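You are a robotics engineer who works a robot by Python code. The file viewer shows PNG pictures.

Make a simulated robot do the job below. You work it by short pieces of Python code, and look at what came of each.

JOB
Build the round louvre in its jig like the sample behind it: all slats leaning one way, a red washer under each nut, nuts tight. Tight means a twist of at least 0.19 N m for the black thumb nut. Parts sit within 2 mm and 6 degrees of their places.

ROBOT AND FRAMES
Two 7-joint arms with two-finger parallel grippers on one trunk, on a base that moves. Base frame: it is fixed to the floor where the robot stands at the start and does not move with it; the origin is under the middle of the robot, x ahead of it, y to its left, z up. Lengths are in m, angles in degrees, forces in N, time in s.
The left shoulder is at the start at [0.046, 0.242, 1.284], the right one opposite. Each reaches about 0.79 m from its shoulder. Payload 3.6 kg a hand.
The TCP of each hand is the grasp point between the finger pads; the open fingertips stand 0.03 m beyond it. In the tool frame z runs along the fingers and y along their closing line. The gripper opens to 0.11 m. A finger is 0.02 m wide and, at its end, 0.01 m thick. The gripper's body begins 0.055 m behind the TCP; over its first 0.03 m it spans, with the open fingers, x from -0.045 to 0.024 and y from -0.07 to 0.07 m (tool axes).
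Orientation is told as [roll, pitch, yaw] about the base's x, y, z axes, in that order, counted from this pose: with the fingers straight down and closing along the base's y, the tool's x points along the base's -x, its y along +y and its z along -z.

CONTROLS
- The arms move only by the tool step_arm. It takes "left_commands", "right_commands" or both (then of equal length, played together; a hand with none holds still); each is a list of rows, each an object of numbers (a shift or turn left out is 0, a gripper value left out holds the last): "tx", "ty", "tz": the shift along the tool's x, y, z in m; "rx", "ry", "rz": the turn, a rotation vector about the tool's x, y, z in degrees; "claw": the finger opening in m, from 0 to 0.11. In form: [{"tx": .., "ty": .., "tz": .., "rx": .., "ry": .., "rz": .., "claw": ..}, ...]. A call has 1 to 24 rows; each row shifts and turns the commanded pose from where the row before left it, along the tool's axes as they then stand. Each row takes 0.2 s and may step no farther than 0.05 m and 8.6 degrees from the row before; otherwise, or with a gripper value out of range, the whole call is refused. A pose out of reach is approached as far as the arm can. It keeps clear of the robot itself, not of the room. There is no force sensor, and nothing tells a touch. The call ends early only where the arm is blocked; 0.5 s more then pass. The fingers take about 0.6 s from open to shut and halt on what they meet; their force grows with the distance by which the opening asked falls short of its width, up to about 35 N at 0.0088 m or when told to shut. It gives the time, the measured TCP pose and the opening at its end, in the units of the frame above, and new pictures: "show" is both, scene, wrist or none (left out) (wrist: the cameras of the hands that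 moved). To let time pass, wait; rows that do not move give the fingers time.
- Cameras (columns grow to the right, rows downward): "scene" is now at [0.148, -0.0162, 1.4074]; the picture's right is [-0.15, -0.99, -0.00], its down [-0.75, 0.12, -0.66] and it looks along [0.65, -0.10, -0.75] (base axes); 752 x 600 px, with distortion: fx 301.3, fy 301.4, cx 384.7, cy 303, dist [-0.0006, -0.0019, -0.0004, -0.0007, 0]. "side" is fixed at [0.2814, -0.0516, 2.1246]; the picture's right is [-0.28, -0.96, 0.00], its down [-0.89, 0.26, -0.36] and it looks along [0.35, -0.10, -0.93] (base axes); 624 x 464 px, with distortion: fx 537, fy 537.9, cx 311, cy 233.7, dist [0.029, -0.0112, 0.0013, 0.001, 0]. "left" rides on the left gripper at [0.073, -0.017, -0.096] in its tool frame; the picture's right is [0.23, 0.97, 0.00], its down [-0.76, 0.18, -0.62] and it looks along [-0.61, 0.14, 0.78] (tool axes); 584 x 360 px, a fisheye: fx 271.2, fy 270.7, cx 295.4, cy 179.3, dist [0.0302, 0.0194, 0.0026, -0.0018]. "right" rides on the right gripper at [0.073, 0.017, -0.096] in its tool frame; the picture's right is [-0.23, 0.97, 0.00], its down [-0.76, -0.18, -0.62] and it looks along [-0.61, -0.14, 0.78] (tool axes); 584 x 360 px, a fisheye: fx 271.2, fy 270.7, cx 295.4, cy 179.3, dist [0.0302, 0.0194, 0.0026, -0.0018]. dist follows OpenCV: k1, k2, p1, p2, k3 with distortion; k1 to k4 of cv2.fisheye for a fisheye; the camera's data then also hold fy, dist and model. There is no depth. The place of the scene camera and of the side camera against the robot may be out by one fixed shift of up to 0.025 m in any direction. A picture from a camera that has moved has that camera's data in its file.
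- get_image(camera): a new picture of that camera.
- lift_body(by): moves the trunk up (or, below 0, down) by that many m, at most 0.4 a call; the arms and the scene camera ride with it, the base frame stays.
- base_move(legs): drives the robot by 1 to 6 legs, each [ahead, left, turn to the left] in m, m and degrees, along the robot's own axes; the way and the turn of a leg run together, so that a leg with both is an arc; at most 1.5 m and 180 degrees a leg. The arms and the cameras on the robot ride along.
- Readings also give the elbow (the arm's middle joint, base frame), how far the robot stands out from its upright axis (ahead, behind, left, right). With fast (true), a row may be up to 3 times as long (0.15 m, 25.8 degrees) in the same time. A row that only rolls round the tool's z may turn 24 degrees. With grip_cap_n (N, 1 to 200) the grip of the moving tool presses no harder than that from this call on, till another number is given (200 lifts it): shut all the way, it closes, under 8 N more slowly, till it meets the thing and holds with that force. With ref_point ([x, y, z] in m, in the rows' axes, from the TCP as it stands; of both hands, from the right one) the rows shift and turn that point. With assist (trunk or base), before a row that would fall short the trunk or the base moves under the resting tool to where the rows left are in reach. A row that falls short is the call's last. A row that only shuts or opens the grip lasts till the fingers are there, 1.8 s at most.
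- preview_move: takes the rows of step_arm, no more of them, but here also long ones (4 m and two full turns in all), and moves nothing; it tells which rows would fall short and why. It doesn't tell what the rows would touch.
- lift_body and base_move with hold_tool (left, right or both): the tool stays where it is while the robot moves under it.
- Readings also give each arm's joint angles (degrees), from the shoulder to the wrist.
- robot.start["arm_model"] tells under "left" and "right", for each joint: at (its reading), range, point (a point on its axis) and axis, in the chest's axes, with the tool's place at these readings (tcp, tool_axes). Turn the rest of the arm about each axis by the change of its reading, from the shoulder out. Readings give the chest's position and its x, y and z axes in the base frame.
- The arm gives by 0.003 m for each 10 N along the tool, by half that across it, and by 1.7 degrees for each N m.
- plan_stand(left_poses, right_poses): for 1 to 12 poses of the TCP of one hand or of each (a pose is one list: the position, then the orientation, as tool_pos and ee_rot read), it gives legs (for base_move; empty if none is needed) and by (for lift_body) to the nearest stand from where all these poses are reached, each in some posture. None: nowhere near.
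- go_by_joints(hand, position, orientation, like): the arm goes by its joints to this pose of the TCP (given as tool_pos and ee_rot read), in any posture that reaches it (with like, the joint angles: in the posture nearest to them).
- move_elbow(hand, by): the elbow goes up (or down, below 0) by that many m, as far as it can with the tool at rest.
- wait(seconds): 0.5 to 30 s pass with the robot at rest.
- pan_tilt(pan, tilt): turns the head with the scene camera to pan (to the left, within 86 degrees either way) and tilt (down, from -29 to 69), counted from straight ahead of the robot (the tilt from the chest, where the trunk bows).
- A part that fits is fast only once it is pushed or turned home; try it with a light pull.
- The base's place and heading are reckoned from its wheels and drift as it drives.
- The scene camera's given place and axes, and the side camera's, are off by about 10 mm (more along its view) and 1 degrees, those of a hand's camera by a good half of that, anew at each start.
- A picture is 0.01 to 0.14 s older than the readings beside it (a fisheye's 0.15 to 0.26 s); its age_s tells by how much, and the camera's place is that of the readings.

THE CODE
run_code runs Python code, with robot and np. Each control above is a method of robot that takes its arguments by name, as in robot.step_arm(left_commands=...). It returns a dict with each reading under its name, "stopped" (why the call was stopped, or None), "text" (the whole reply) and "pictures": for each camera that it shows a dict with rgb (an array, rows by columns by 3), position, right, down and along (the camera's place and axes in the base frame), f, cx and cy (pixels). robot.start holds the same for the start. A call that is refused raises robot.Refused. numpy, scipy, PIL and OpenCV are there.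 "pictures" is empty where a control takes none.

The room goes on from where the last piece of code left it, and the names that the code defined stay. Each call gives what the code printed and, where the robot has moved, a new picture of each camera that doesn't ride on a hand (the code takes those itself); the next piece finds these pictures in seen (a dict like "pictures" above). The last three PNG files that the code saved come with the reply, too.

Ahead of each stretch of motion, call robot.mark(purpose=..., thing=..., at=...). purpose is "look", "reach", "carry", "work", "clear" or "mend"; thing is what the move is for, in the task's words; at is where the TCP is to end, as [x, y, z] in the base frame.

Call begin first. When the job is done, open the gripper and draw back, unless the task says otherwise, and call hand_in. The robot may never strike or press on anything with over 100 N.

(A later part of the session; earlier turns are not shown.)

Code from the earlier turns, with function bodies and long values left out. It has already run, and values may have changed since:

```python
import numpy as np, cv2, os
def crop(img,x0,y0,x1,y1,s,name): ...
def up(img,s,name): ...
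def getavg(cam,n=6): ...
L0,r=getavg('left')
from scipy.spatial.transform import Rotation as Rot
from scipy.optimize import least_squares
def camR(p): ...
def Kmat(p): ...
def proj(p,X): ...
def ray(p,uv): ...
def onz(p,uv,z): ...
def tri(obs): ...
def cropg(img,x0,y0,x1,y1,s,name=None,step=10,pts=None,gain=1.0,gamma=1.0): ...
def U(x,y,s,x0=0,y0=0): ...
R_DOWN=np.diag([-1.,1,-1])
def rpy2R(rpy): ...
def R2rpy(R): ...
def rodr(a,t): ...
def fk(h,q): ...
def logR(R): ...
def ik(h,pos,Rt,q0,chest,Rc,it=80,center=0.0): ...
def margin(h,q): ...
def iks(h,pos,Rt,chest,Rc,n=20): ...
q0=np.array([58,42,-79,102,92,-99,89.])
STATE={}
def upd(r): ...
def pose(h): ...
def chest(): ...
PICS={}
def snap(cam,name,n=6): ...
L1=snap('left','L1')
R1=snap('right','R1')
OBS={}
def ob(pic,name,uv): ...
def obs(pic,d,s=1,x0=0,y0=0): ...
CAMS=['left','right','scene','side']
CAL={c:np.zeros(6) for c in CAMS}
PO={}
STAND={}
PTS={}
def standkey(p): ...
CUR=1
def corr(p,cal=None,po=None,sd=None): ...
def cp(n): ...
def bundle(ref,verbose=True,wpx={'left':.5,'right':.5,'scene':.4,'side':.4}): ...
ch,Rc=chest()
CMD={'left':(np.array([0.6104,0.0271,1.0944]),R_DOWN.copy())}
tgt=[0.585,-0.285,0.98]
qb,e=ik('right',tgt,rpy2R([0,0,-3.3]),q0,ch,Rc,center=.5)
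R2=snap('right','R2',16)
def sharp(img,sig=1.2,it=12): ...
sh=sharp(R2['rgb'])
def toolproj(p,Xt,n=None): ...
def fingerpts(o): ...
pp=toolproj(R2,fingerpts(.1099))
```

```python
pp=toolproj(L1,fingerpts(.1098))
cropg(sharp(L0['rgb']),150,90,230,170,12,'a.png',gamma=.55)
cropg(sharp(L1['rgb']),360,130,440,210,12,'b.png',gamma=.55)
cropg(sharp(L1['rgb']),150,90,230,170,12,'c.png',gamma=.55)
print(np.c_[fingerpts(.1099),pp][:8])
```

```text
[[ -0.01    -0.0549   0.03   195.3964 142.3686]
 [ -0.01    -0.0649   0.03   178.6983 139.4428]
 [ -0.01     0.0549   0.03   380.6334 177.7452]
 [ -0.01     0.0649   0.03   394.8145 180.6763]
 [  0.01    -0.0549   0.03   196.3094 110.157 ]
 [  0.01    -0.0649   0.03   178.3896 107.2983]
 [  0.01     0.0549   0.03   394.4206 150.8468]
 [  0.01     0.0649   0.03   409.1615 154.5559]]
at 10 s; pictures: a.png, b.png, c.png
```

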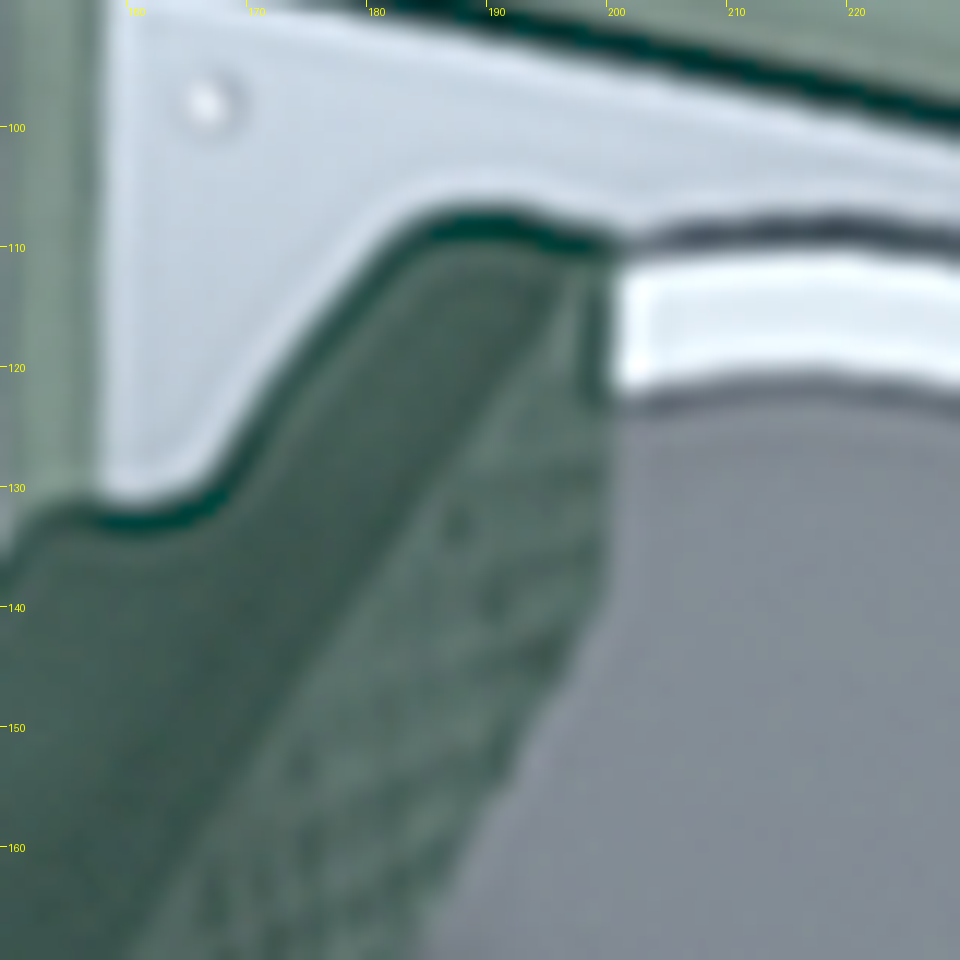

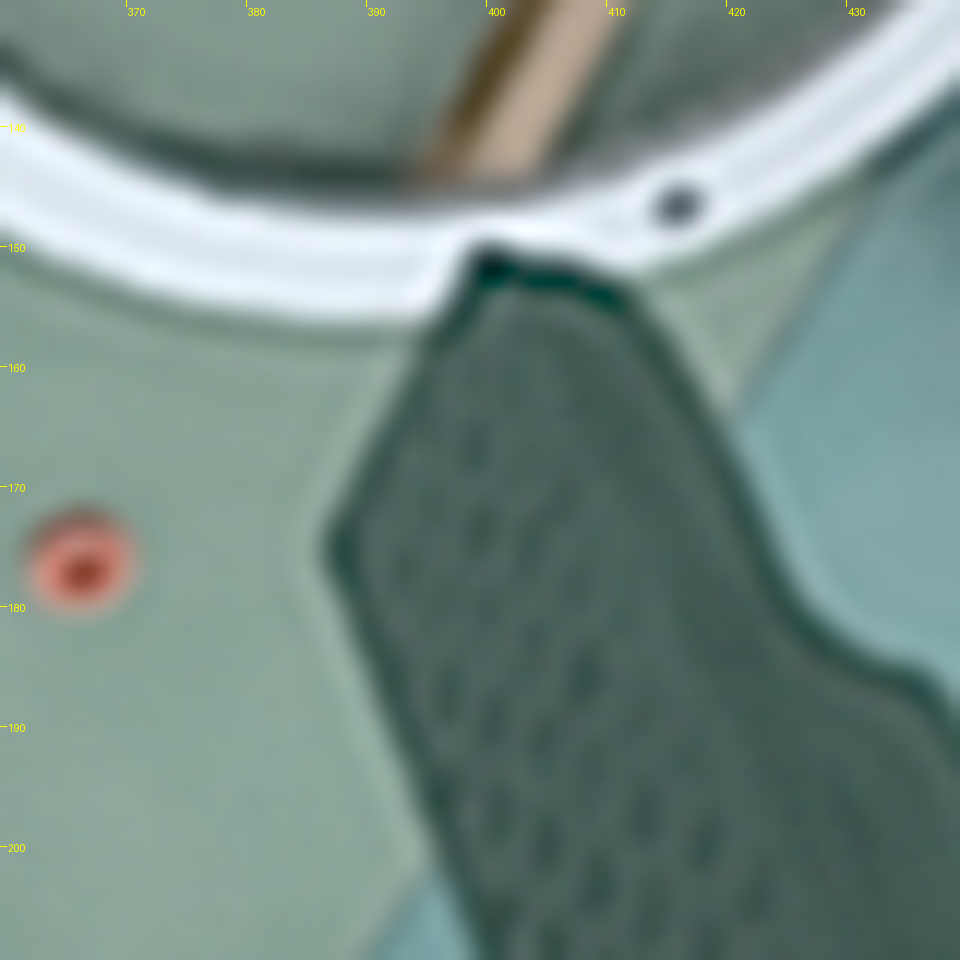

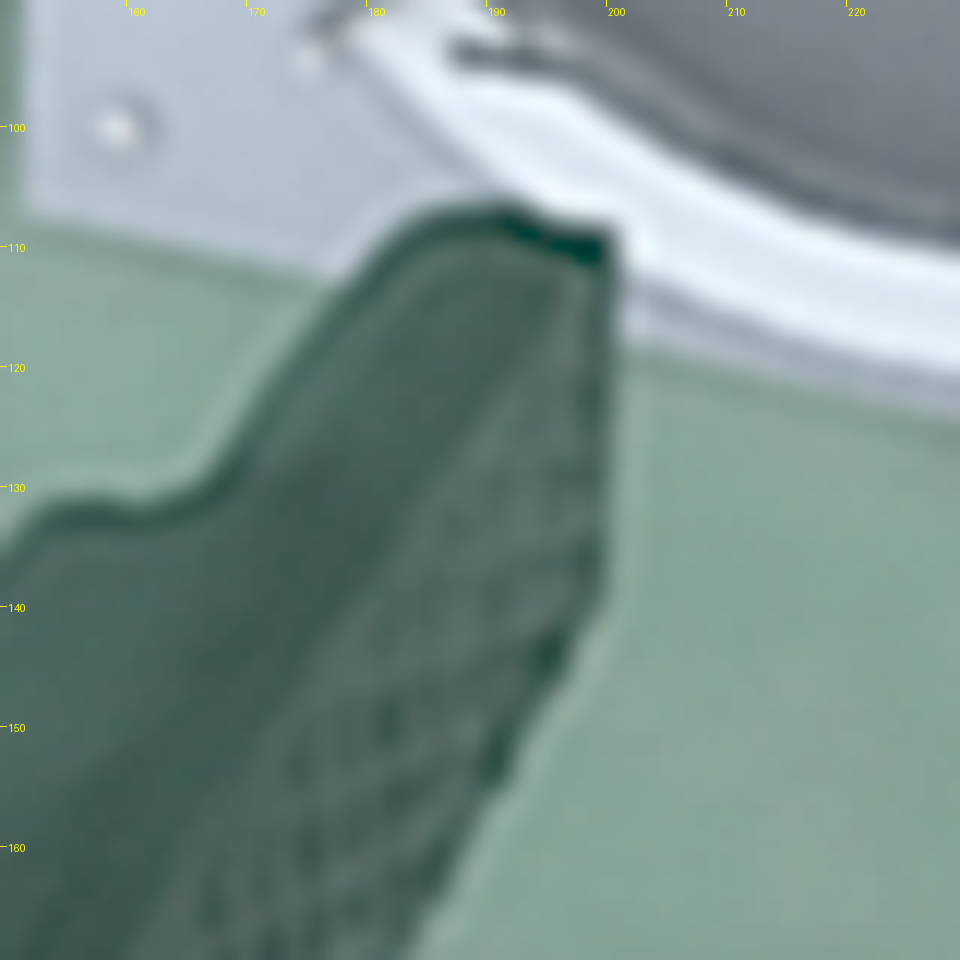

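```python
NOM={'right':(np.array([0.073,0.017,-0.096]),camR(dict(right=[-0.2264,0.974,0.0005],down=[-0.762,-0.1764,-0.623],along=[-0.6066,-0.142,0.782]))),
     'left':(np.array([0.073,-0.017,-0.096]),camR(dict(right=[0.2272,0.974,-0.0005],down=[-0.762,0.1775,-0.623],along=[-0.6066,0.142,0.782])))}
FING={'right':np.array([[194.5,146.9],[206.9,172.3],[387.3,105.9],[389.1,137.1]]),'left':np.array([[201.2,108.3],[200.3,139.1],[399.3,149.3],[386.2,174.9]])}
def fused(p):
    t,Rm=NOM[p['cam']]; R2_=camR(p)@Rm.T
    Rs=[p['R'],R2_]; R=Rot.from_matrix(Rs).mean().as_matrix(); ps=[p['tcp'],np.array(p['position'])-R@t]
    return np.mean(ps,0),R
def handeye(c,cal=None):
    cal=CAL[c] if cal is None else cal; t,Rm=NOM[c]; return t+cal[:3],Rm@Rot.from_rotvec(cal[3:]).as_matrix()
def corr(p,cal=None,po=None,sd=None):
    c=p['cam']; cal=CAL[c] if cal is None else cal; q=dict(p)
    if c in NOM:
        if 'fz' not in p: p['fz']=fused(p)
        pos,R=p['fz']
    else:
        R=camR(p); pos=np.array(p['position'])+R@cal[:3]; R=R@Rot.from_rotvec(cal[3:]).as_matrix()
    if po is not None: pos=pos+po[:3]; R=Rot.from_rotvec(po[3:]).as_matrix()@R
    if sd is not None:
        Rz=Rot.from_rotvec([0,0,sd[2]]).as_matrix(); c0=np.array([p['base'][0],p['base'][1],0]); pos=Rz@(pos-c0)+c0+[sd[0],sd[1],0]; R=Rz@R
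    if c in NOM:
        q['T']=(pos,R); t,Rm=handeye(c,cal); pos=pos+R@t; R=R@Rm
    q['position']=pos; q['right'],q['down'],q['along']=R.T; return q
def toolcam(c,cal=None):
    q=dict(PICS['R0' if c=='right' else 'L0']); t,R=handeye(c,cal); q['position']=t; q['right'],q['down'],q['along']=R.T; return q
FW=[0.0095]
def fcorn(w,o=.1099): return np.array([[w,-o/2,.03],[-w,-o/2,.03],[w,o/2,.03],[-w,o/2,.03]])
def bundle(ref,verbose=1,wpx={'left':.35,'right':.35,'scene':.3,'side':.3},extra=None,show=None):
    from collections import Counter
    from scipy.sparse import lil_matrix
    cnt=Counter(k[1] for k in OBS); names=[k for k in cnt if cnt[k]>=2]
    pics=sorted(set(k[0] for k in OBS if k[1] in names)); stands=sorted(set(standkey(PICS[n]) for n in pics if PICS[n]['cam']!='side')-{ref})
    for k in names:
        if k not in PTS: PTS[k]=tri([(cp(a),OBS[(a,b)]) for a,b in OBS if b==k])[0]
    x0=np.r_[np.concatenate([CAL[c] for c in CAMS]),FW[0],np.concatenate([PO.get(n,np.zeros(6)) for n in pics]),np.concatenate([STAND.get(s,np.zeros(3)) for s in stands]+[[]]),np.concatenate([PTS[k] for k in names])]
    i1=25;i2=i1+6*len(pics);i3=i2+3*len(stands)
    idx={n:[names.index(b) for a,b in OBS if a==n and b in names] for n in pics}; uv={n:np.array([OBS[(a,b)] for a,b in OBS if a==n and b in names]) for n in pics}
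    def f(x,det=False):
        X=x[i3:].reshape(-1,3); res=[];D={}
        for j,n in enumerate(pics):
            p=PICS[n]; c=CAMS.index(p['cam']); s=standkey(p); sd=x[i2+3*stands.index(s):][:3] if (s in stands and p['cam']!='side') else None
            e=proj(corr(p,x[6*c:6*c+6],x[i1+6*j:i1+6*j+6],sd),X[idx[n]])-uv[n]; D[n]=e
            e=e/wpx[p['cam']]; e=np.sign(e)*np.sqrt(2*(np.sqrt(1+e*e)-1)); res.append(e.ravel())
        for c in range(2):
            e=proj(toolcam(CAMS[c],x[6*c:6*c+6]),fcorn(x[24]))-FING[CAMS[c]]; D['f'+CAMS[c]]=e; res.append(e.ravel()/.5)
        for c in range(4): res.append(x[6*c:6*c+6]/([.004]*3+[.008]*3 if c<2 else [.015]*3+[.015]*3))
        res.append((x[i1:i2].reshape(-1,6)/([.0005]*3+[.001]*3)).ravel()); res.append((x[i2:i3].reshape(-1,3)/[.004,.004,.005]).ravel())
        return D if det else np.concatenate(res)
    s=least_squares(f,x0,x_scale=1e-3,max_nfev=30); x=s.x
    for c in range(4): CAL[CAMS[c]]=x[6*c:6*c+6]
    FW[0]=x[24]
    for j,n in enumerate(pics): PO[n]=x[i1+6*j:i1+6*j+6]
    STAND.pop(ref,None)
    for j,k in enumerate(stands): STAND[k]=x[i2+3*j:i2+3*j+3]
    for j,k in enumerate(names): PTS[k]=x[i3+3*j:i3+3*j+3]
    cov=np.linalg.inv(s.jac.T@s.jac); sg=np.sqrt(np.diag(cov))
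    if verbose:
        for c in range(4): print(CAMS[c],np.round(x[6*c:6*c+3]*1000,1),np.round(np.degrees(x[6*c+3:6*c+6]),2),'+-',np.round(sg[6*c:6*c+3]*1000,1),np.round(np.degrees(sg[6*c+3:6*c+6]),2))
        D=f(x,True); print('fw',FW,D['fleft'].ravel().round(1),D['fright'].ravel().round(1))
        for n in pics: print(n,'rms',round(np.sqrt((D[n]**2).mean()),2),np.round(PO[n][:3]*1000,1),np.round(np.degrees(PO[n][3:]),2),[(names[i],np.round(e,1)) for i,e in zip(idx[n],D[n]) if np.abs(e).max()>1.0])
        print(STAND)
        for j,k in enumerate(names):
            if verbose==2 or (show and k.startswith(show)): print(k,PTS[k],np.round(sg[i3+3*j:i3+3*j+3]*1000,1))
obs('R2',dict(t_nr=(5,245),f1=(660,143),f2=(724,363),f3=(785,572),f4=(838,772)),7,160,0)
obs('R2',dict(f5=(612,251),f6=(657,412),f7=(698,559),f8=(735,688),f9=(768,805)),7,200,100)
obs('R2',dict(b_fl=(1129,941),pc_fl=(1162,997)),7,385,0)
obs('R2',dict(cb_l=(399,321),cb_nl=(341,147),nR1=(287,561),w2=(1427,489),w3=(1420,568)),2.5)
obs('C1',dict(f1=(627,863),f2=(588,757),f3=(548,660),f4=(513,568),f5=(480,483),f6=(448,399),f7=(418,324),f8=(390,249),f9=(363,180),f10=(337,114)),7,430,295)
obs('S0',dict(f1=(700,1064),f2=(667,960),f3=(637,858),f4=(606,754),f5=(575,655),f6=(545,557),f7=(517,461),f8=(488,365),f9=(459,272),f10=(431,180)),9,310,200)
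CAL['left']*=0;CAL['right']*=0
bundle(1,2)
```

```text
left [ 0.5 -0.8  0.7] [-0.29 -0.95 -0.03] +- [0.4 0.4 0.4] [0.16 0.14 0.09]
right [-1.3  3.  -3.3] [ 0.4  -0.06  0.11] +- [0.5 0.4 0.4] [0.19 0.12 0.08]
scene [-0.8 -4.7 -1.1] [ 0.27 -0.17  0.27] +- [1.7 2.  1.1] [0.18 0.15 0.1 ]
side [-19.  -10.2   2.8] [0.35 0.28 0.79] +- [6.1 6.8 2.7] [0.3  0.26 0.11]
fw [np.float64(0.009515276925693037)] [ 0.2  0.3  0.1  0.3 -0.2 -0.2 -0.2 -0.1] [-0.5 -0.  -0.   0.1  0.2  0.1  0.1 -0.4]
C0 rms 0.2 [-0.1 -0.  -0.1] [-0.    0.02  0.  ] []
C1 rms 0.2 [0.1 0.  0.1] [ 0.01 -0.02 -0.01] []
L0 rms 0.33 [0.2 0.2 0.8] [ 0.   -0.07 -0.02] []
L1 rms 0.2 [-1.  -0.3 -0.6] [-0.01  0.07 -0.  ] []
R0 rms 0.21 [-0.1 -0.1 -0.2] [-0.03  0.01  0.02] []
R1 rms 0.33 [-0.1  0.1  0.4] [ 0.03 -0.01  0.  ] []
R2 rms 5.1 [ 1.   0.1 -0.4] [ 0.    0.   -0.03] [('nR1', array([29.7, -2. ]))]
S0 rms 0.14 [0. 0. 0.] [-0. -0. -0.] []
{0: array([ 0.0016,  0.0017, -0.0025])}
b_nl [0.5342 0.0551 0.8159] [1.5 0.9 3.1]
b_nr [ 0.5207 -0.1591  0.8157] [0.8 0.8 1.3]
b_fr [ 0.7226 -0.1713  0.8168] [1.  0.7 1.4]
w0 [0.5661 0.331  0.8055] [1.2 1.8 2.1]
h_nl [0.5735 0.2577 0.8242] [1.1 1.5 2. ]
h_nr [0.5655 0.1211 0.8236] [1.  0.9 1.9]
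h_fl [0.7111 0.2498 0.823 ] [1.4 1.6 2.1]
nL [0.9477 0.367  0.8172] [3.1 2.7 3.4]
pc_nl [0.5182 0.0706 0.8159] [1.5 0.9 3.4]
pc_nr [ 0.5048 -0.1743  0.8133] [1.  0.9 2.2]
t_nl [ 0.5142 -0.1964  0.8042] [0.8 0.8 1.2]
t_nr [ 0.502  -0.4036  0.8016] [0.8 0.8 1. ]
t_fl [ 0.8135 -0.214   0.8063] [1.7 1.  2.2]
pc_fr [ 0.7381 -0.1886  0.8137] [1.6 1.  2.3]
b_fl [0.7342 0.0426 0.817 ] [1.2 0.8 1.6]
pc_fl [0.7518 0.0584 0.8161] [1.3 1.  1.7]
h_fr [0.7022 0.1124 0.8237] [1.4 1.  2.3]
w1 [0.8019 0.1968 0.8061] [1.9 1.5 2.5]
w2 [0.9103 0.1839 0.8069] [2.2 1.7 2.3]
nR1 [ 0.7319 -0.581   0.8112] [1.3 1.  1.6]
nR2 [ 0.727 -0.654  0.809] [1.4 1.1 1.8]
w3 [1.0267 0.2343 0.808 ] [3.  2.2 2.7]
cb_l [ 0.5954 -0.4488  0.818 ] [0.8 0.8 1. ]
cb_fl [ 0.6777 -0.4455  0.8189] [1.4 1.4 2.3]
cb_nl [ 0.5128 -0.4351  0.8137] [0.8 0.8 1. ]
f1 [ 0.5243 -0.3011  0.8304] [0.7 0.8 2.1]
f2 [ 0.5538 -0.3025  0.832 ] [0.8 0.8 2.4]
f3 [ 0.5838 -0.3045  0.8303] [1.  0.9 2.6]
f4 [ 0.6145 -0.307   0.8291] [1.2 0.9 2.5]
f5 [ 0.6434 -0.308   0.8312] [1.3 0.9 2.4]
f6 [ 0.6732 -0.3099  0.8311] [1.4 0.9 2.2]
f7 [ 0.7025 -0.3116  0.8317] [1.4 0.9 2.1]
f8 [ 0.7324 -0.3134  0.8315] [1.5 0.9 1.9]
f9 [ 0.7618 -0.315   0.8321] [1.5 0.9 1.9]
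f10 [ 0.7915 -0.3164  0.8322] [2.  1.3 3.1]
at 10 s; pictures: none, as the robot has not moved
```

```python
OBS[('R2','nR2')]=OBS.pop(('R2','nR1'))
from scipy.spatial.transform import Slerp
CLAW={'left':0.11,'right':0.11}
def plan(h,wps,vmax=0.04,wmax=7.5,blend=0.02,amax=0.016,nmin=1):
    # wps: list of (pos,R or None,claw or None[,vmax of the stretch]); returns poses per row
    p0,R0=CMD[h]; Ps=[np.array(p0)];Rs=[R0];Cs=[CLAW[h]];Vs=[]
    for w in wps:
        Ps.append(np.array(w[0],float)); Rs.append(Rs[-1] if len(w)<2 or w[1] is None else w[1]); Cs.append(Cs[-1] if len(w)<3 or w[2] is None else w[2]); Vs.append(w[3] if len(w)>3 else vmax)
    Ps=np.array(Ps); L=[max(np.linalg.norm(Ps[i+1]-Ps[i]),np.degrees(np.linalg.norm(logR(Rs[i].T@Rs[i+1])))/wmax*Vs[i],1e-5) for i in range(len(wps))]
    S=np.r_[0,np.cumsum(L)]; s=np.linspace(0,S[-1],2001)
    X=np.stack([np.interp(s,S,Ps[:,k]) for k in range(3)],1)
    for i in range(1,len(S)-1):
        b=min(blend,L[i-1]*.5,L[i]*.5); m=np.abs(s-S[i])<b; u=((s[m]-S[i]+b)/(2*b))[:,None]
        A=Ps[i]+(Ps[i-1]-Ps[i])*b/L[i-1];B=Ps[i]+(Ps[i+1]-Ps[i])*b/L[i]; X[m]=(1-u)**2*A+2*u*(1-u)*Ps[i]+u*u*B
    v=np.array(Vs)[np.clip(np.searchsorted(S,s,side='right')-1,0,len(Vs)-1)].astype(float); ds=s[1]; v[0]=v[-1]=min(0.002,v[-1])
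    for i in range(1,len(s)): v[i]=min(v[i],np.sqrt(v[i-1]**2+2*amax*ds))
    for i in range(len(s)-2,-1,-1): v[i]=min(v[i],np.sqrt(v[i+1]**2+2*amax*ds))
    T=np.r_[0,np.cumsum(ds*2/(v[1:]+v[:-1]))]; n=max(nmin,int(np.ceil(T[-1]-1e-6)))
    sk=np.interp(np.arange(1,n+1)/n*T[-1],T,s); sk[-1]=S[-1]; sl=Slerp(S,Rot.from_matrix(Rs))
    return [(np.array([np.interp(a,s,X[:,k]) for k in range(3)]),sl(a).as_matrix(),float(np.interp(a,S,Cs))) for a in sk]
def torows(h,poses):
    p,R=CMD[h]; c=CLAW[h]; rows=[]
    for pn,Rn,cn in poses:
        t=R.T@(pn-p); r=np.degrees(logR(R.T@Rn)); row=dict(zip(['tx','ty','tz','rx','ry','rz'],[round(float(a),6) for a in np.r_[t,r]]))
        if abs(cn-c)>1e-6: row['claw']=round(min(max(cn,0),.11),5)
        rows.append(row); p,R,c=pn,Rn,cn
    return rows
def report(h):
    p,R=pose(h); print(h,'t',STATE['t'],'cmd',CMD[h][0],np.round(R2rpy(CMD[h][1]),2),'err mm',np.round((p-CMD[h][0])*1000,1),'deg',np.round(np.degrees(logR(R@CMD[h][1].T)),2),'open',STATE[h+'_opening'],'q',STATE[h+'_joint angles'])
def play(plans,quiet=False,**kw):
    n=max(len(v) for v in plans.values()); plans={h:list(v)+[v[-1]]*(n-len(v)) for h,v in plans.items()}
    for i in range(0,n,24):
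        r=upd(robot.step_arm(**{h+'_commands':torows(h,v[i:i+24]) for h,v in plans.items()},**kw))
        for h,v in plans.items():
            e=v[i:i+24][-1]; CMD[h]=(e[0],e[1]); CLAW[h]=e[2]
        if r['stopped']:
            print('STOPPED',r['text']); raise RuntimeError('stopped')
    if not quiet:
        for h in plans: report(h)
    return r
def move(h,wps,quiet=False,kw={},**k): return play({h:plan(h,wps,**k)},quiet,**kw)
def grip(h,c,**kw):
    r=upd(robot.step_arm(**{h+'_commands':[{'claw':c}]},**kw)); CLAW[h]=c; report(h); return r
def shot(h,name,n=12):
    p=snap(h,name,n); p['stand']=CUR
    if h in CMD: p['cmd']=(CMD[h][0].copy(),CMD[h][1].copy())
    return p
def Ryaw(y,pitch=0,roll=0): return rpy2R([roll,pitch,y])
print(np.degrees(np.arctan2(*(PTS['f9']-PTS['f1'])[[1,0]])))
tgt=[0.668,-0.3097,0.895]
robot.mark(purpose='reach',thing='shortest slat',at=tgt)
move('right',[(tgt,Ryaw(-3.3),0.035)])
R3=shot('right','R3',16); up(sharp(R3['rgb']),2.5,'a.png')
```

```text
-3.3499589698608525
right t 11.3 cmd [ 0.668  -0.3097  0.895 ] [ 0.   0.  -3.3] err mm [ 0.2  0.3 -0.3] deg [-0.11 -0.09  0.2 ] open 0.0349 q [62.5, 50.1, -80.4, 88.3, 96.0, -88.8, 68.4]
at 11 s; pictures: scene, side, a.png
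```

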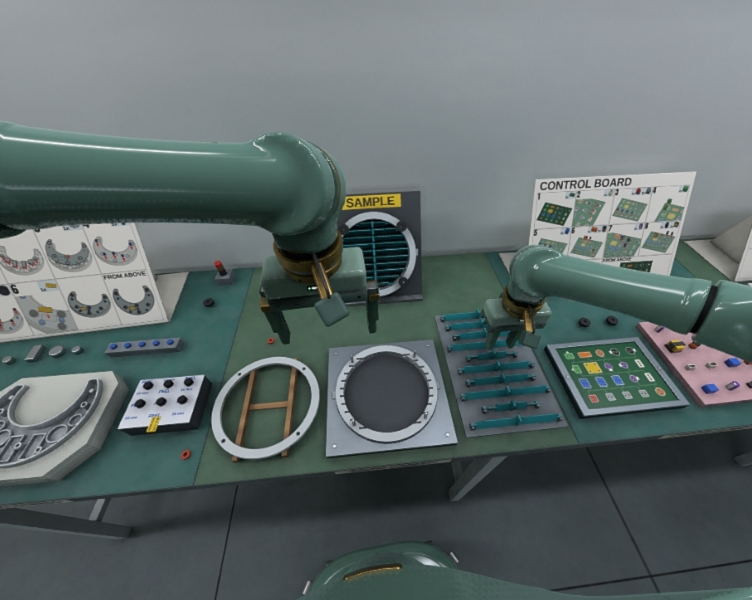

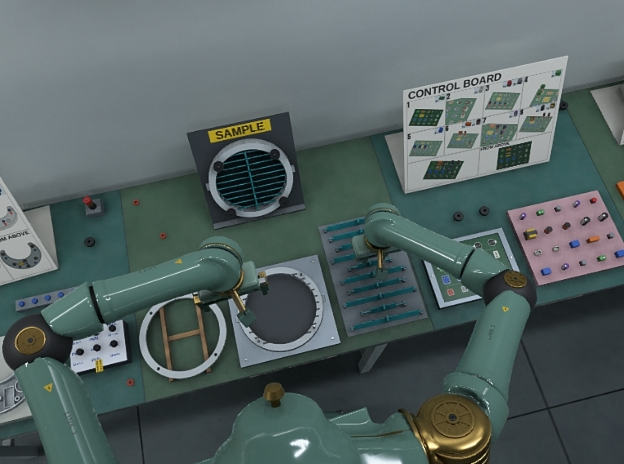

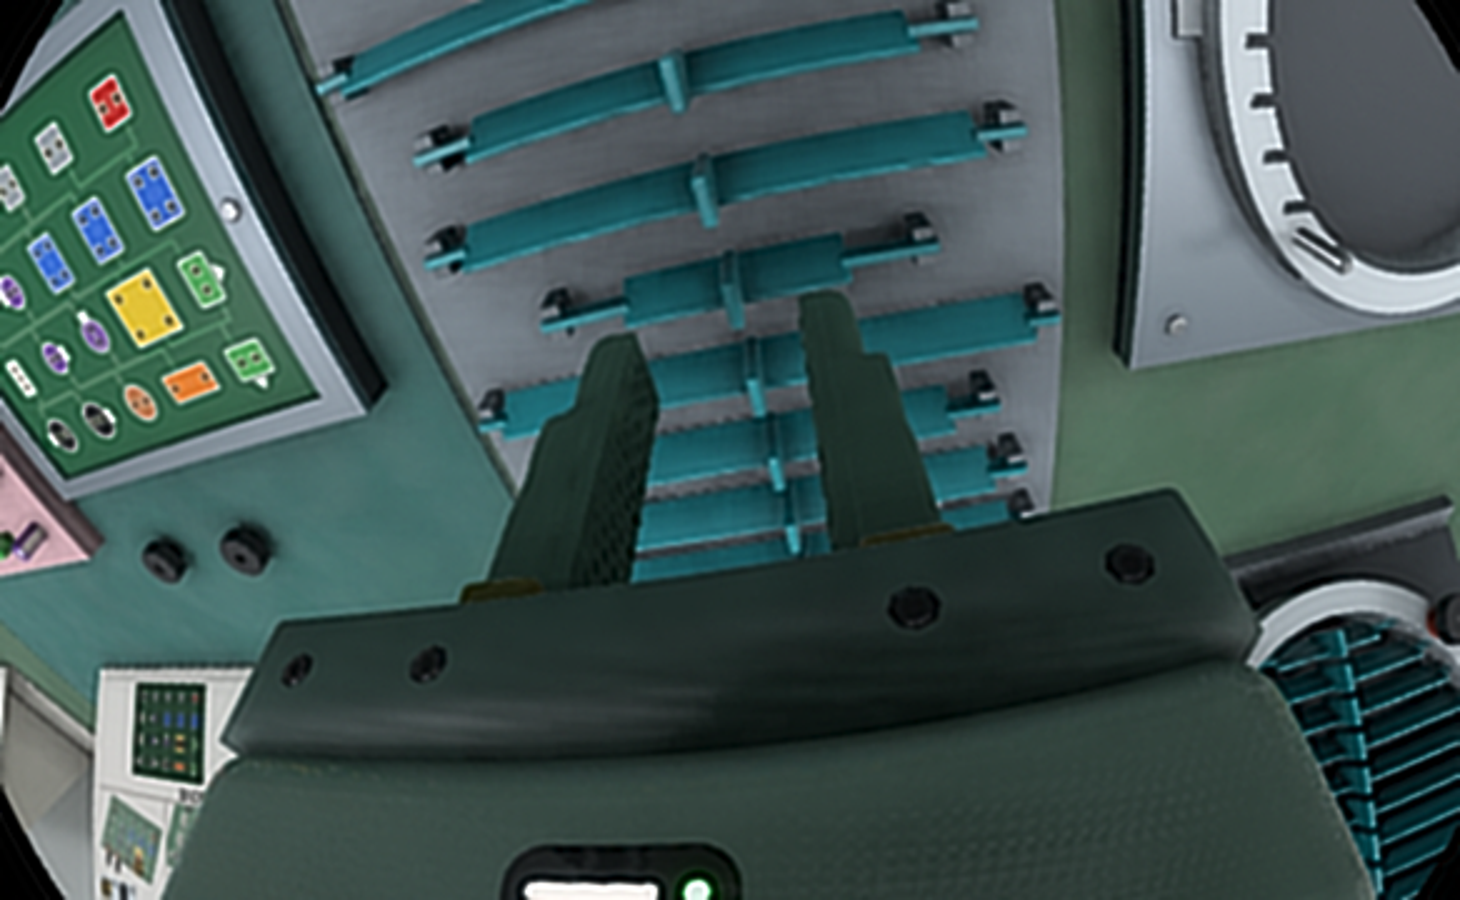

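```python
sh=sharp(R3['rgb'])
cropg(sh,205,50,385,175,8,'a.png',gamma=.7)
cropg(sh,330,0,450,200,7,'b.png',gamma=.7)
cropg(sh,440,0,584,160,8,'c.png',gamma=.9)
```

```text
at 11 s; pictures: a.png, b.png, c.png
```

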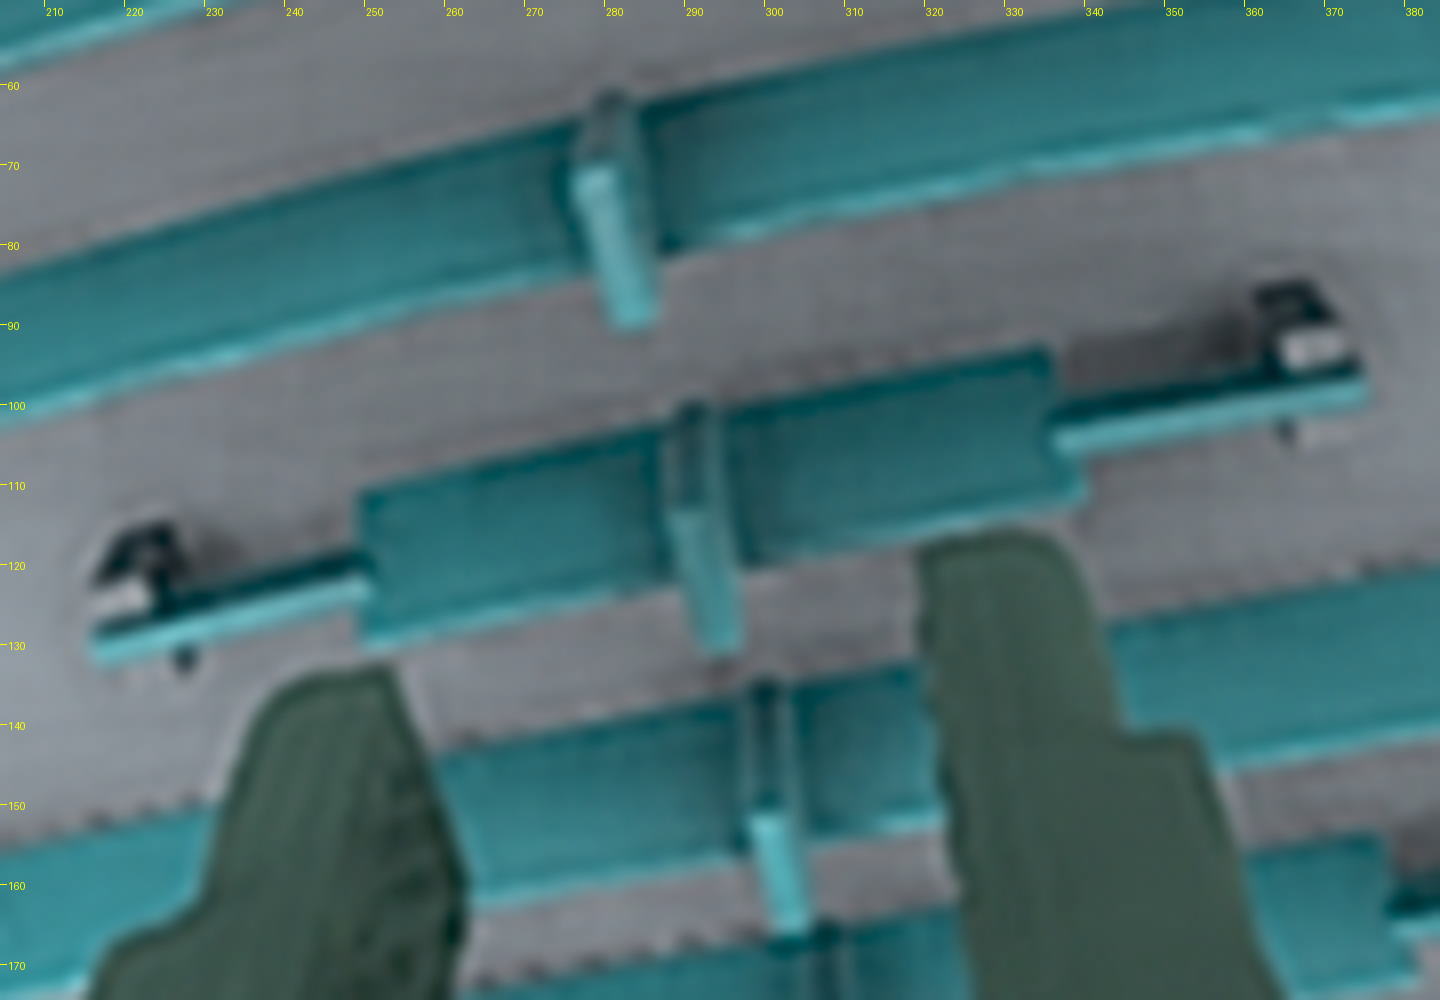

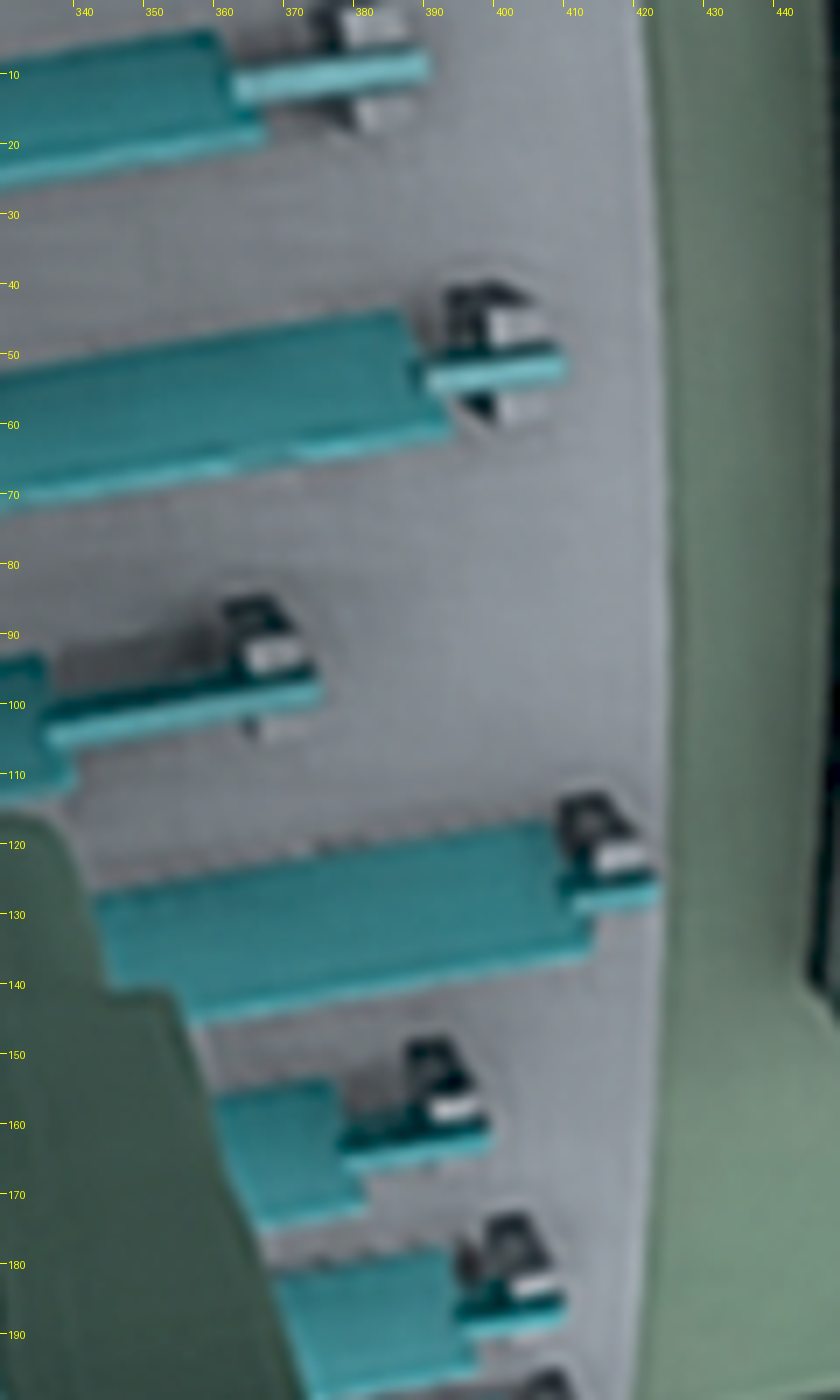

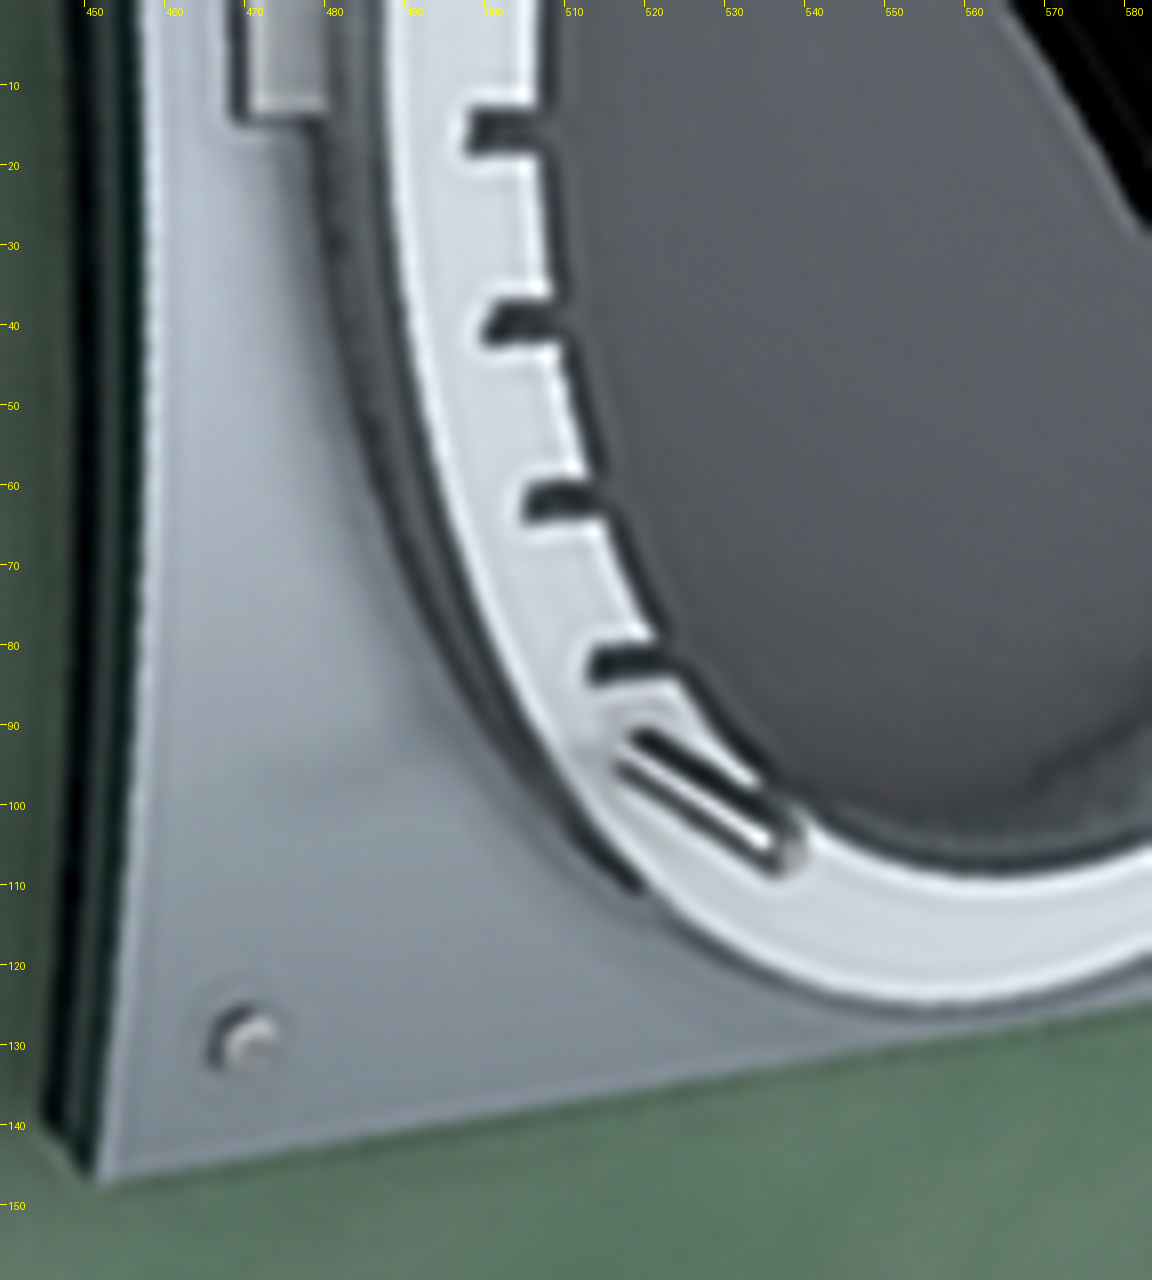

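```python
obs('R3',dict(f6n=(688,510),f6f=(724,655),f6b=(690,403),f5n=(592,168),f5f=(637,328),f5b=(612,92),f7n=(766,815),f7f=(790,935),f7b=(766,680),
  e6m=(93,651),e6p=(1365,391),l6m=(358,492),l6p=(1047,345),u6m=(362,650),u6p=(1087,500)),8,205,50)
obs('R3',dict(e4p=(431,64),l4p=(212,28),u4p=(268,146),e5p=(567,365),l5p=(400,309),u5p=(452,436),e7p=(661,890),u7p=(593,953),e8p=(492,1138),e9p=(568,1312)),7,330,0)
obs('R3',dict(b_fr=(249,1043),pc_fr=(97,1184)),8,440,0)
obs('R3',dict(cb_l=(231,209),nR1=(239,554),nR2=(158,564),cb_fl=(367,417),e5m=(425,266),e4m=(414,163),e3m=(317,90),f4=(674,84),f8=(776,472),f9=(793,541)),2.5)
obs('R2',dict(f6n=(651,378),f6f=(663,447),f6b=(650,300),e6m=(314,431),e6p=(1020,297),l6m=(465,345),l6p=(846,268),u6m=(470,438),u6p=(864,366),f5n=(602,213),f5f=(621,289),f5b=(608,140),f7n=(693,528),f7f=(704,590),f7b=(693,445),
  e5m=(102,319),e5p=(1170,104),l5p=(1070,58),u5p=(1097,153),e7p=(1252,410),u7p=(1206,447),e8p=(1151,570),e9p=(1212,678)),7,200,100)
obs('R2',dict(e4m=(374,849),e4p=(1360,632),e3m=(188,712),l4p=(1230,598),u4p=(1255,688)),7,160,0)
for k in '567':
    for n in ['R3']: OBS[(n,'f'+k)]=(OBS[(n,'f%sn'%k)]+OBS[(n,'f%sf'%k)])/2
bundle(1,1,show=('f','e','l','u','b_','pc','t_'))
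print(os.cpu_count())
try:
    import numba; print('numba')
except Exception as ex: print(ex)
```

```text
left [ 0.4 -0.8  0.7] [-0.25 -0.95 -0.02] +- [0.4 0.4 0.4] [0.14 0.11 0.08]
right [-1.2  3.4 -3.2] [ 0.32 -0.18  0.03] +- [0.4 0.3 0.4] [0.14 0.09 0.08]
scene [-1.1 -5.5 -1.3] [ 0.2  -0.15  0.22] +- [1.4 2.  1. ] [0.17 0.12 0.09]
side [-19.  -12.3   1.3] [0.28 0.28 0.76] +- [5.3 6.6 2.3] [0.28 0.23 0.11]
fw [np.float64(0.009513620127047978)] [ 0.2  0.3  0.1  0.3 -0.1 -0.2 -0.2 -0.1] [-0.5 -0.1  0.  -0.   0.2  0.2  0.1 -0.3]
C0 rms 0.2 [-0.1 -0.1 -0.1] [-0.01  0.02  0.01] []
C1 rms 0.24 [0.1 0.1 0.1] [ 0.01 -0.02 -0.01] []
L0 rms 0.29 [0.2 0.2 0.8] [ 0.01 -0.06 -0.02] []
L1 rms 0.2 [-0.9 -0.3 -0.7] [-0.01  0.06  0.  ] []
R0 rms 0.23 [-0.1 -0.1 -0.2] [-0.02  0.    0.01] []
R1 rms 0.25 [-0.2  0.1  0.2] [ 0.04  0.01 -0.01] []
R2 rms 0.18 [ 1.   0.  -0.4] [-0.04 -0.02 -0.02] []
R3 rms 0.16 [-0.1  0.   0.3] [0.02 0.01 0.02] []
S0 rms 0.2 [0. 0. 0.] [-0. -0. -0.] []
{0: array([ 0.0013,  0.0018, -0.0027])}
b_nl [0.5344 0.0553 0.8147] [1.4 0.8 3. ]
b_nr [ 0.521  -0.1595  0.8143] [0.6 0.6 1. ]
b_fr [ 0.7231 -0.1716  0.8155] [0.7 0.5 0.9]
pc_nl [0.5183 0.0708 0.8148] [1.4 0.9 3.4]
pc_nr [ 0.505  -0.1748  0.8122] [0.9 0.8 2.1]
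t_nl [ 0.5144 -0.197   0.8029] [0.6 0.6 1. ]
t_nr [ 0.5021 -0.4044  0.8011] [0.6 0.6 0.9]
t_fl [ 0.814  -0.2143  0.8054] [1.5 0.9 2. ]
pc_fr [ 0.7378 -0.1884  0.814 ] [0.8 0.5 1. ]
b_fl [0.7349 0.0427 0.8154] [1.  0.7 1.3]
pc_fl [0.7525 0.0586 0.8146] [1.1 0.8 1.4]
f1 [ 0.5245 -0.3015  0.8302] [0.6 0.7 2.1]
f2 [ 0.554  -0.303   0.8317] [0.7 0.7 2.4]
f3 [ 0.5841 -0.305   0.8297] [0.9 0.8 2.6]
f4 [ 0.6141 -0.3067  0.8307] [0.6 0.5 1.4]
f5 [ 0.6445 -0.3089  0.8296] [0.8 0.5 1.8]
f6 [ 0.6742 -0.3105  0.8302] [1.  0.6 1.9]
f7 [ 0.7037 -0.3124  0.831 ] [1.3 0.6 1.9]
f8 [ 0.733  -0.3139  0.8309] [1.2 0.6 1.6]
f9 [ 0.7621 -0.3154  0.833 ] [1.3 0.6 1.5]
f10 [ 0.7922 -0.3169  0.8314] [1.8 1.3 3. ]
f6n [ 0.6676 -0.3099  0.8302] [1.5 0.7 3. ]
f6f [ 0.6829 -0.3115  0.8273] [2.1 0.8 3.7]
f6b [ 0.6677 -0.3102  0.8059] [1.4 0.7 3.1]
f5n [ 0.6377 -0.3084  0.8303] [0.8 0.5 2.1]
f5f [ 0.6515 -0.3093  0.8294] [1.  0.6 2.4]
f5b [ 0.6378 -0.3082  0.8052] [0.8 0.6 2.3]
f7n [ 0.7001 -0.3124  0.8269] [3.3 1.  5. ]
f7f [ 0.7137 -0.314   0.8268] [4.8 1.3 6.7]
f7b [ 0.6972 -0.3114  0.807 ] [2.6 0.8 4.5]
e6m [ 0.6719 -0.3715  0.813 ] [1.5 1.5 3.1]
e6p [ 0.6787 -0.2508  0.8145] [1.3 0.6 2.4]
l6m [ 0.6668 -0.3426  0.8066] [1.4 1.1 3.2]
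l6p [ 0.6711 -0.2774  0.8054] [1.3 0.5 2.8]
u6m [ 0.6766 -0.3439  0.8202] [1.8 1.2 3.5]
u6p [ 0.6784 -0.2778  0.8242] [1.5 0.5 2.9]
e4p [ 0.6188 -0.2303  0.8161] [0.6 0.6 1.6]
l4p [ 0.6128 -0.2472  0.8055] [0.6 0.5 1.7]
u4p [ 0.6232 -0.2471  0.8176] [0.6 0.5 1.7]
e5p [ 0.6489 -0.2219  0.8176] [0.8 0.7 1.8]
l5p [ 0.6434 -0.2343  0.8055] [0.8 0.6 2. ]
u5p [ 0.6532 -0.2348  0.8194] [0.9 0.7 2. ]
e7p [ 0.7084 -0.2161  0.8186] [1.6 0.9 2.3]
u7p [ 0.7139 -0.2248  0.8192] [1.9 0.9 2.6]
e8p [ 0.7367 -0.238   0.8191] [2.6 0.9 3.3]
e9p [ 0.7637 -0.2301  0.8224] [2.9 0.9 3. ]
e5m [ 0.64   -0.3975  0.8132] [0.9 1.3 2.2]
e4m [ 0.6102 -0.384   0.8152] [0.6 1.  1.8]
e3m [ 0.5787 -0.4027  0.8144] [0.6 1.1 1.7]
2
No module named 'numba'
at 11 s; pictures: none, as the robot has not moved
```

```python
import time
SSN=3
class Patch:
    def __init__(s,p,mask,tiles,nl,sig=1.15,gam=2.2,ss=3,grad=False):
        s.p=p; ys,xs=np.nonzero(mask); s.x0=max(xs.min()-5,0); s.y0=max(ys.min()-5,0); s.x1=min(xs.max()+6,mask.shape[1]); s.y1=min(ys.max()+6,mask.shape[0])
        s.m=mask[s.y0:s.y1,s.x0:s.x1]>0; big=cv2.dilate(s.m.astype(np.uint8),np.ones((9,9),np.uint8))>0; s.by,s.bx=np.nonzero(big); n=len(s.by)
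        g=(np.arange(ss)+.5)/ss-.5; gx,gy=np.meshgrid(g,g); rs=np.random.default_rng(1)
        u=(s.bx+s.x0)[:,None]+gx.ravel()[None]+rs.uniform(-.5,.5,(n,ss*ss))/ss; v=(s.by+s.y0)[:,None]+gy.ravel()[None]+rs.uniform(-.5,.5,(n,ss*ss))/ss
        q=dict(p); q['right'],q['down'],q['along']=np.eye(3); s.D=ray(q,np.c_[u.ravel(),v.ravel()]).astype(np.float32); s.k=ss*ss; s.nl=nl; s.sig=sig; s.gam=gam
        s.I=(p['rgb'][s.y0:s.y1,s.x0:s.x1][s.m]/255.)**gam; t=tiles[s.y0:s.y1,s.x0:s.x1][s.m]; s.groups=[np.nonzero(t==a)[0] for a in np.unique(t)]
        s.pix=np.repeat(np.arange(n),s.k); s.n=n
        s.w=np.ones(len(s.I)); s.my,s.mx=np.nonzero(s.m)
        s.sc=1/(gam*np.maximum(cv2.GaussianBlur((p['rgb'][s.y0:s.y1,s.x0:s.x1]/255.).mean(2),(0,0),2)[s.m],.2)**(gam-1))
    def res(s,lab,sig=None,img=False):
        c=np.bincount(s.pix*s.nl+lab,minlength=s.n*s.nl).reshape(s.n,s.nl)/s.k
        A=np.zeros(s.m.shape+(s.nl,),np.float32); A[s.by,s.bx]=c; A=cv2.GaussianBlur(A,(9,9),sig or s.sig,borderType=cv2.BORDER_REPLICATE)[s.m].astype(float)
        F=np.zeros_like(s.I)
        for g in s.groups:
            a=A[g]; w=(s.w[g]*s.sc[g])[:,None]; aw=a*w; G=aw.T@aw; mu=s.I[g].mean(0); lam=0.01*np.mean(s.sc[g]**2)
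            col=np.linalg.solve(G+lam*np.eye(s.nl),aw.T@(s.I[g]*w)+lam*mu[None]); F[g]=a@col
        if img:
            o=s.p['rgb'][s.y0:s.y1,s.x0:s.x1]; f=(o*.3).astype(np.uint8); f[s.m]=np.clip(F,0,1)**(1/s.gam)*255; d=np.full_like(o,128); d[s.m]=np.clip(128+(s.I-F)*s.sc[:,None]*255*3,0,255); return np.concatenate([o,f,d],1)
        return ((s.I-F)*(s.sc*s.w)[:,None]*255).ravel()
JIG=dict(cx=0.6278,cy=-0.0582,z=0.825,yaw=-3.35,Ri=0.088,Ro=0.106,hr=0.012,pitch=0.0168,sw=0.004,y0=0.0965,y1=0.0935,y2=0.0865,y3=0.0765,y4=0.0605,Rs=0.097,sa=45.,sh=0.022,sr=0.0025)
def jigT(J): return np.array([J['cx'],J['cy'],J['z']]),Rot.from_euler('z',J['yaw'],degrees=True).as_matrix()
def j2w(X,J=None):
    t,R=jigT(J or JIG); return np.array(X,float)@R.T+t
def w2j(X,J=None):
    t,R=jigT(J or JIG); return (np.array(X,float)-t)@R
def studs(J=None):
    J=J or JIG; a=np.radians(J['sa']); return np.array([[sx*J['Rs']*np.cos(a),sy*J['Rs']*np.sin(a),0] for sx,sy in[(1,1),(1,-1),(-1,-1),(-1,1)]])
def cylhit(o,D,c,r,z0,z1):
    ox,oy=o[0]-c[0],o[1]-c[1]; a=D[:,0]**2+D[:,1]**2+1e-12; b=ox*D[:,0]+oy*D[:,1]; disc=b*b-a*(ox*ox+oy*oy-r*r); sq=np.sqrt(np.maximum(disc,0))
    t0=(-b-sq)/a; t1=(-b+sq)/a; ta=(z1-o[2])/D[:,2]; tb=(z0-o[2])/D[:,2]; tn=np.maximum(t0,ta); tf=np.minimum(t1,tb)
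    return np.where((disc>0)&(tn<tf)&(tn>0),tn,np.inf),ta>t0
def jiglab(o,D,J,witht=False,st=True):
    # o, D in jig frame. labels 0 top,1 slot,2 inner wall,3 floor,4 outer wall,5 plate,6 stud side,7 stud top
    t=-o[2]/D[:,2]; x=o[0]+t*D[:,0]; y=o[1]+t*D[:,1]; r=np.hypot(x,y); tb=(-J['hr']-o[2])/D[:,2]; rb=np.hypot(o[0]+tb*D[:,0],o[1]+tb*D[:,1])
    k=np.clip(np.floor(np.abs(x)/J['pitch']),0,4).astype(int); ye=np.array([J['y%d'%i] for i in range(5)])[k]
    slot=(np.abs(np.abs(x)-(k+.5)*J['pitch'])<J['sw']/2)&(np.abs(y)<ye)
    lab=np.where(r<J['Ri'],np.where(rb<J['Ri'],3,2),np.where(r<J['Ro'],np.where(slot,1,0),np.where(rb<J['Ro'],4,5)))
    T=np.where(lab==0,t,np.where(lab==1,t+.004,tb))
    if st:
        for c in studs(J):
            ts,top=cylhit(o,D,c,J['sr'],0,J['sh']); h=ts<T; lab=np.where(h,np.where(top,7,6),lab); T=np.where(h,ts,T)
    return (lab,T) if witht else lab
def allrays(p):
    key=p['cam']
    if key not in RAYS:
        H,W=p['rgb'].shape[:2]; u,v=np.meshgrid(np.arange(W),np.arange(H)); q=dict(p); q['right'],q['down'],q['along']=np.eye(3); RAYS[key]=ray(q,np.c_[u.ravel(),v.ravel()])
    return RAYS[key]
RAYS={}
def boxhit(o,D,lo,hi):
    with np.errstate(divide='ignore',invalid='ignore'):
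        a=(np.asarray(lo,np.float32)-o.astype(np.float32))/D; b=(np.asarray(hi,np.float32)-o.astype(np.float32))/D
    n=np.minimum(a,b); f=np.maximum(a,b); tn=n.max(1); tf=f.min(1)
    return np.where((tn<tf)&(tf>0),tn,np.inf),n.argmax(1)
def selfmask(p):
    # pixels hidden by the own gripper or outside the image circle
    H,W=p['rgb'].shape[:2]
    if p['cam'] not in NOM: return np.zeros((H,W),bool)
    o,R=handeye(p['cam']); D=allrays(p)@R.T; w=p['open']/2; m=np.zeros(len(D),bool)
    for lo,hi in [([-.0105,w,-.06],[.0105,w+.0105,.0305]),([-.0105,-w-.0105,-.06],[.0105,-w,.0305]),([-.0105,w,-.06],[.0105,w+.019,.006]),([-.0105,-w-.019,-.06],[.0105,-w,.006]),([-.03,-.075,-.2],[.025,.075,-.05])]:
        m|=np.isfinite(boxhit(o,D,lo,hi)[0])
    m=m.reshape(H,W); u,v=np.meshgrid(np.arange(W),np.arange(H)); m|=np.hypot(u-p['cx'],v-p['cy'])>318
    m=cv2.dilate(m.astype(np.uint8),np.ones((7,7),np.uint8))>0; m[:2]=m[-2:]=True; m[:,:2]=m[:,-2:]=True; return m
def inJ(q,J):
    t,R=jigT(J); return (np.array(q['position'])-t)@R, R.T@camR(q)
def tealmask(p,th=28,d=7):
    a=p['rgb'].astype(int); return cv2.dilate(((np.minimum(a[...,1],a[...,2])-a[...,0])>np.maximum(th*.6,.3*a[...,1])).astype(np.uint8),np.ones((d,d),np.uint8))>0
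def jigpatch(n,J=None,excl=None,sig=None,gam=2.2,ss=3):
    J=J or JIG; q=cp(n); H,W=q['rgb'].shape[:2]; o,R=inJ(q,J); D=allrays(q)@R.T; D[:,2]=np.minimum(D[:,2],-1e-3); lab=jiglab(o,D,J).reshape(H,W)
    t=-o[2]/D[:,2]; ang=np.arctan2(o[1]+t*D[:,1],o[0]+t*D[:,0]).reshape(H,W)
    m=cv2.dilate((lab<=1).astype(np.uint8),np.ones((7,7),np.uint8))>0; m&=~(cv2.dilate((lab>=6).astype(np.uint8),np.ones((9,9),np.uint8))>0); m&=~selfmask(q)
    if excl is not None: m&=~excl
    return Patch(q,m,((ang+np.pi)/np.radians(12)).astype(int),8,sig or {'left':1.3,'right':1.15,'scene':.6,'side':.6}[q['cam']],gam,ss)
def jigres(pt,q,J,**k):
    o,R=inJ(q,J); return pt.res(jiglab(o,pt.D@R.T.astype(np.float32),J,st=False),**k)
def gn(f,x0,steps,it=6,c=8.,prior=None,verb=False):
    x=np.array(x0,float); steps=np.array(steps,float)
    for i in range(it):
        r=f(x); Jm=np.stack([(f(x+d)-f(x-d))/2 for d in np.diag(steps)],1); w=1/(1+(r/c)**2); s2=np.sum(w*r*r)/np.sum(w)*30
        Hm=Jm.T@(Jm*w[:,None])/s2; g=Jm.T@(w*r)/s2
        if prior is not None: Hm=Hm+np.diag((steps/prior)**2); g=g+(x-x0)*steps/np.array(prior)**2
        d=-np.linalg.solve(Hm+1e-6*np.eye(len(x)),g); d=d*min(1,6/np.abs(d).max()); x=x+d*steps
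        if verb: print(i,np.sqrt(np.mean(r*r)).round(2),np.abs(d).max().round(2))
        if np.abs(d).max()<.1: break
    return x,np.sqrt(np.diag(np.linalg.inv(Hm+1e-6*np.eye(len(x)))))*steps,np.sqrt(np.mean(f(x)**2))
def showims(ims,name,s=3):
    W=max(i.shape[1] for i in ims); up(np.concatenate([np.pad(i,((0,2),(0,W-i.shape[1]),(0,0))) for i in ims],0),s,name)
t0=time.time(); ims=[]
for n in ['R2','L1','C1']:
    pt=jigpatch(n); ims.append(jigres(pt,cp(n),JIG,img=True)); print(n,len(pt.D),time.time()-t0)
showims(ims,'a.png')
```

```text
R2 92241 0.9973330497741699
L1 82962 1.6719510555267334
C1 66681 2.150686502456665
at 11 s; pictures: a.png
```

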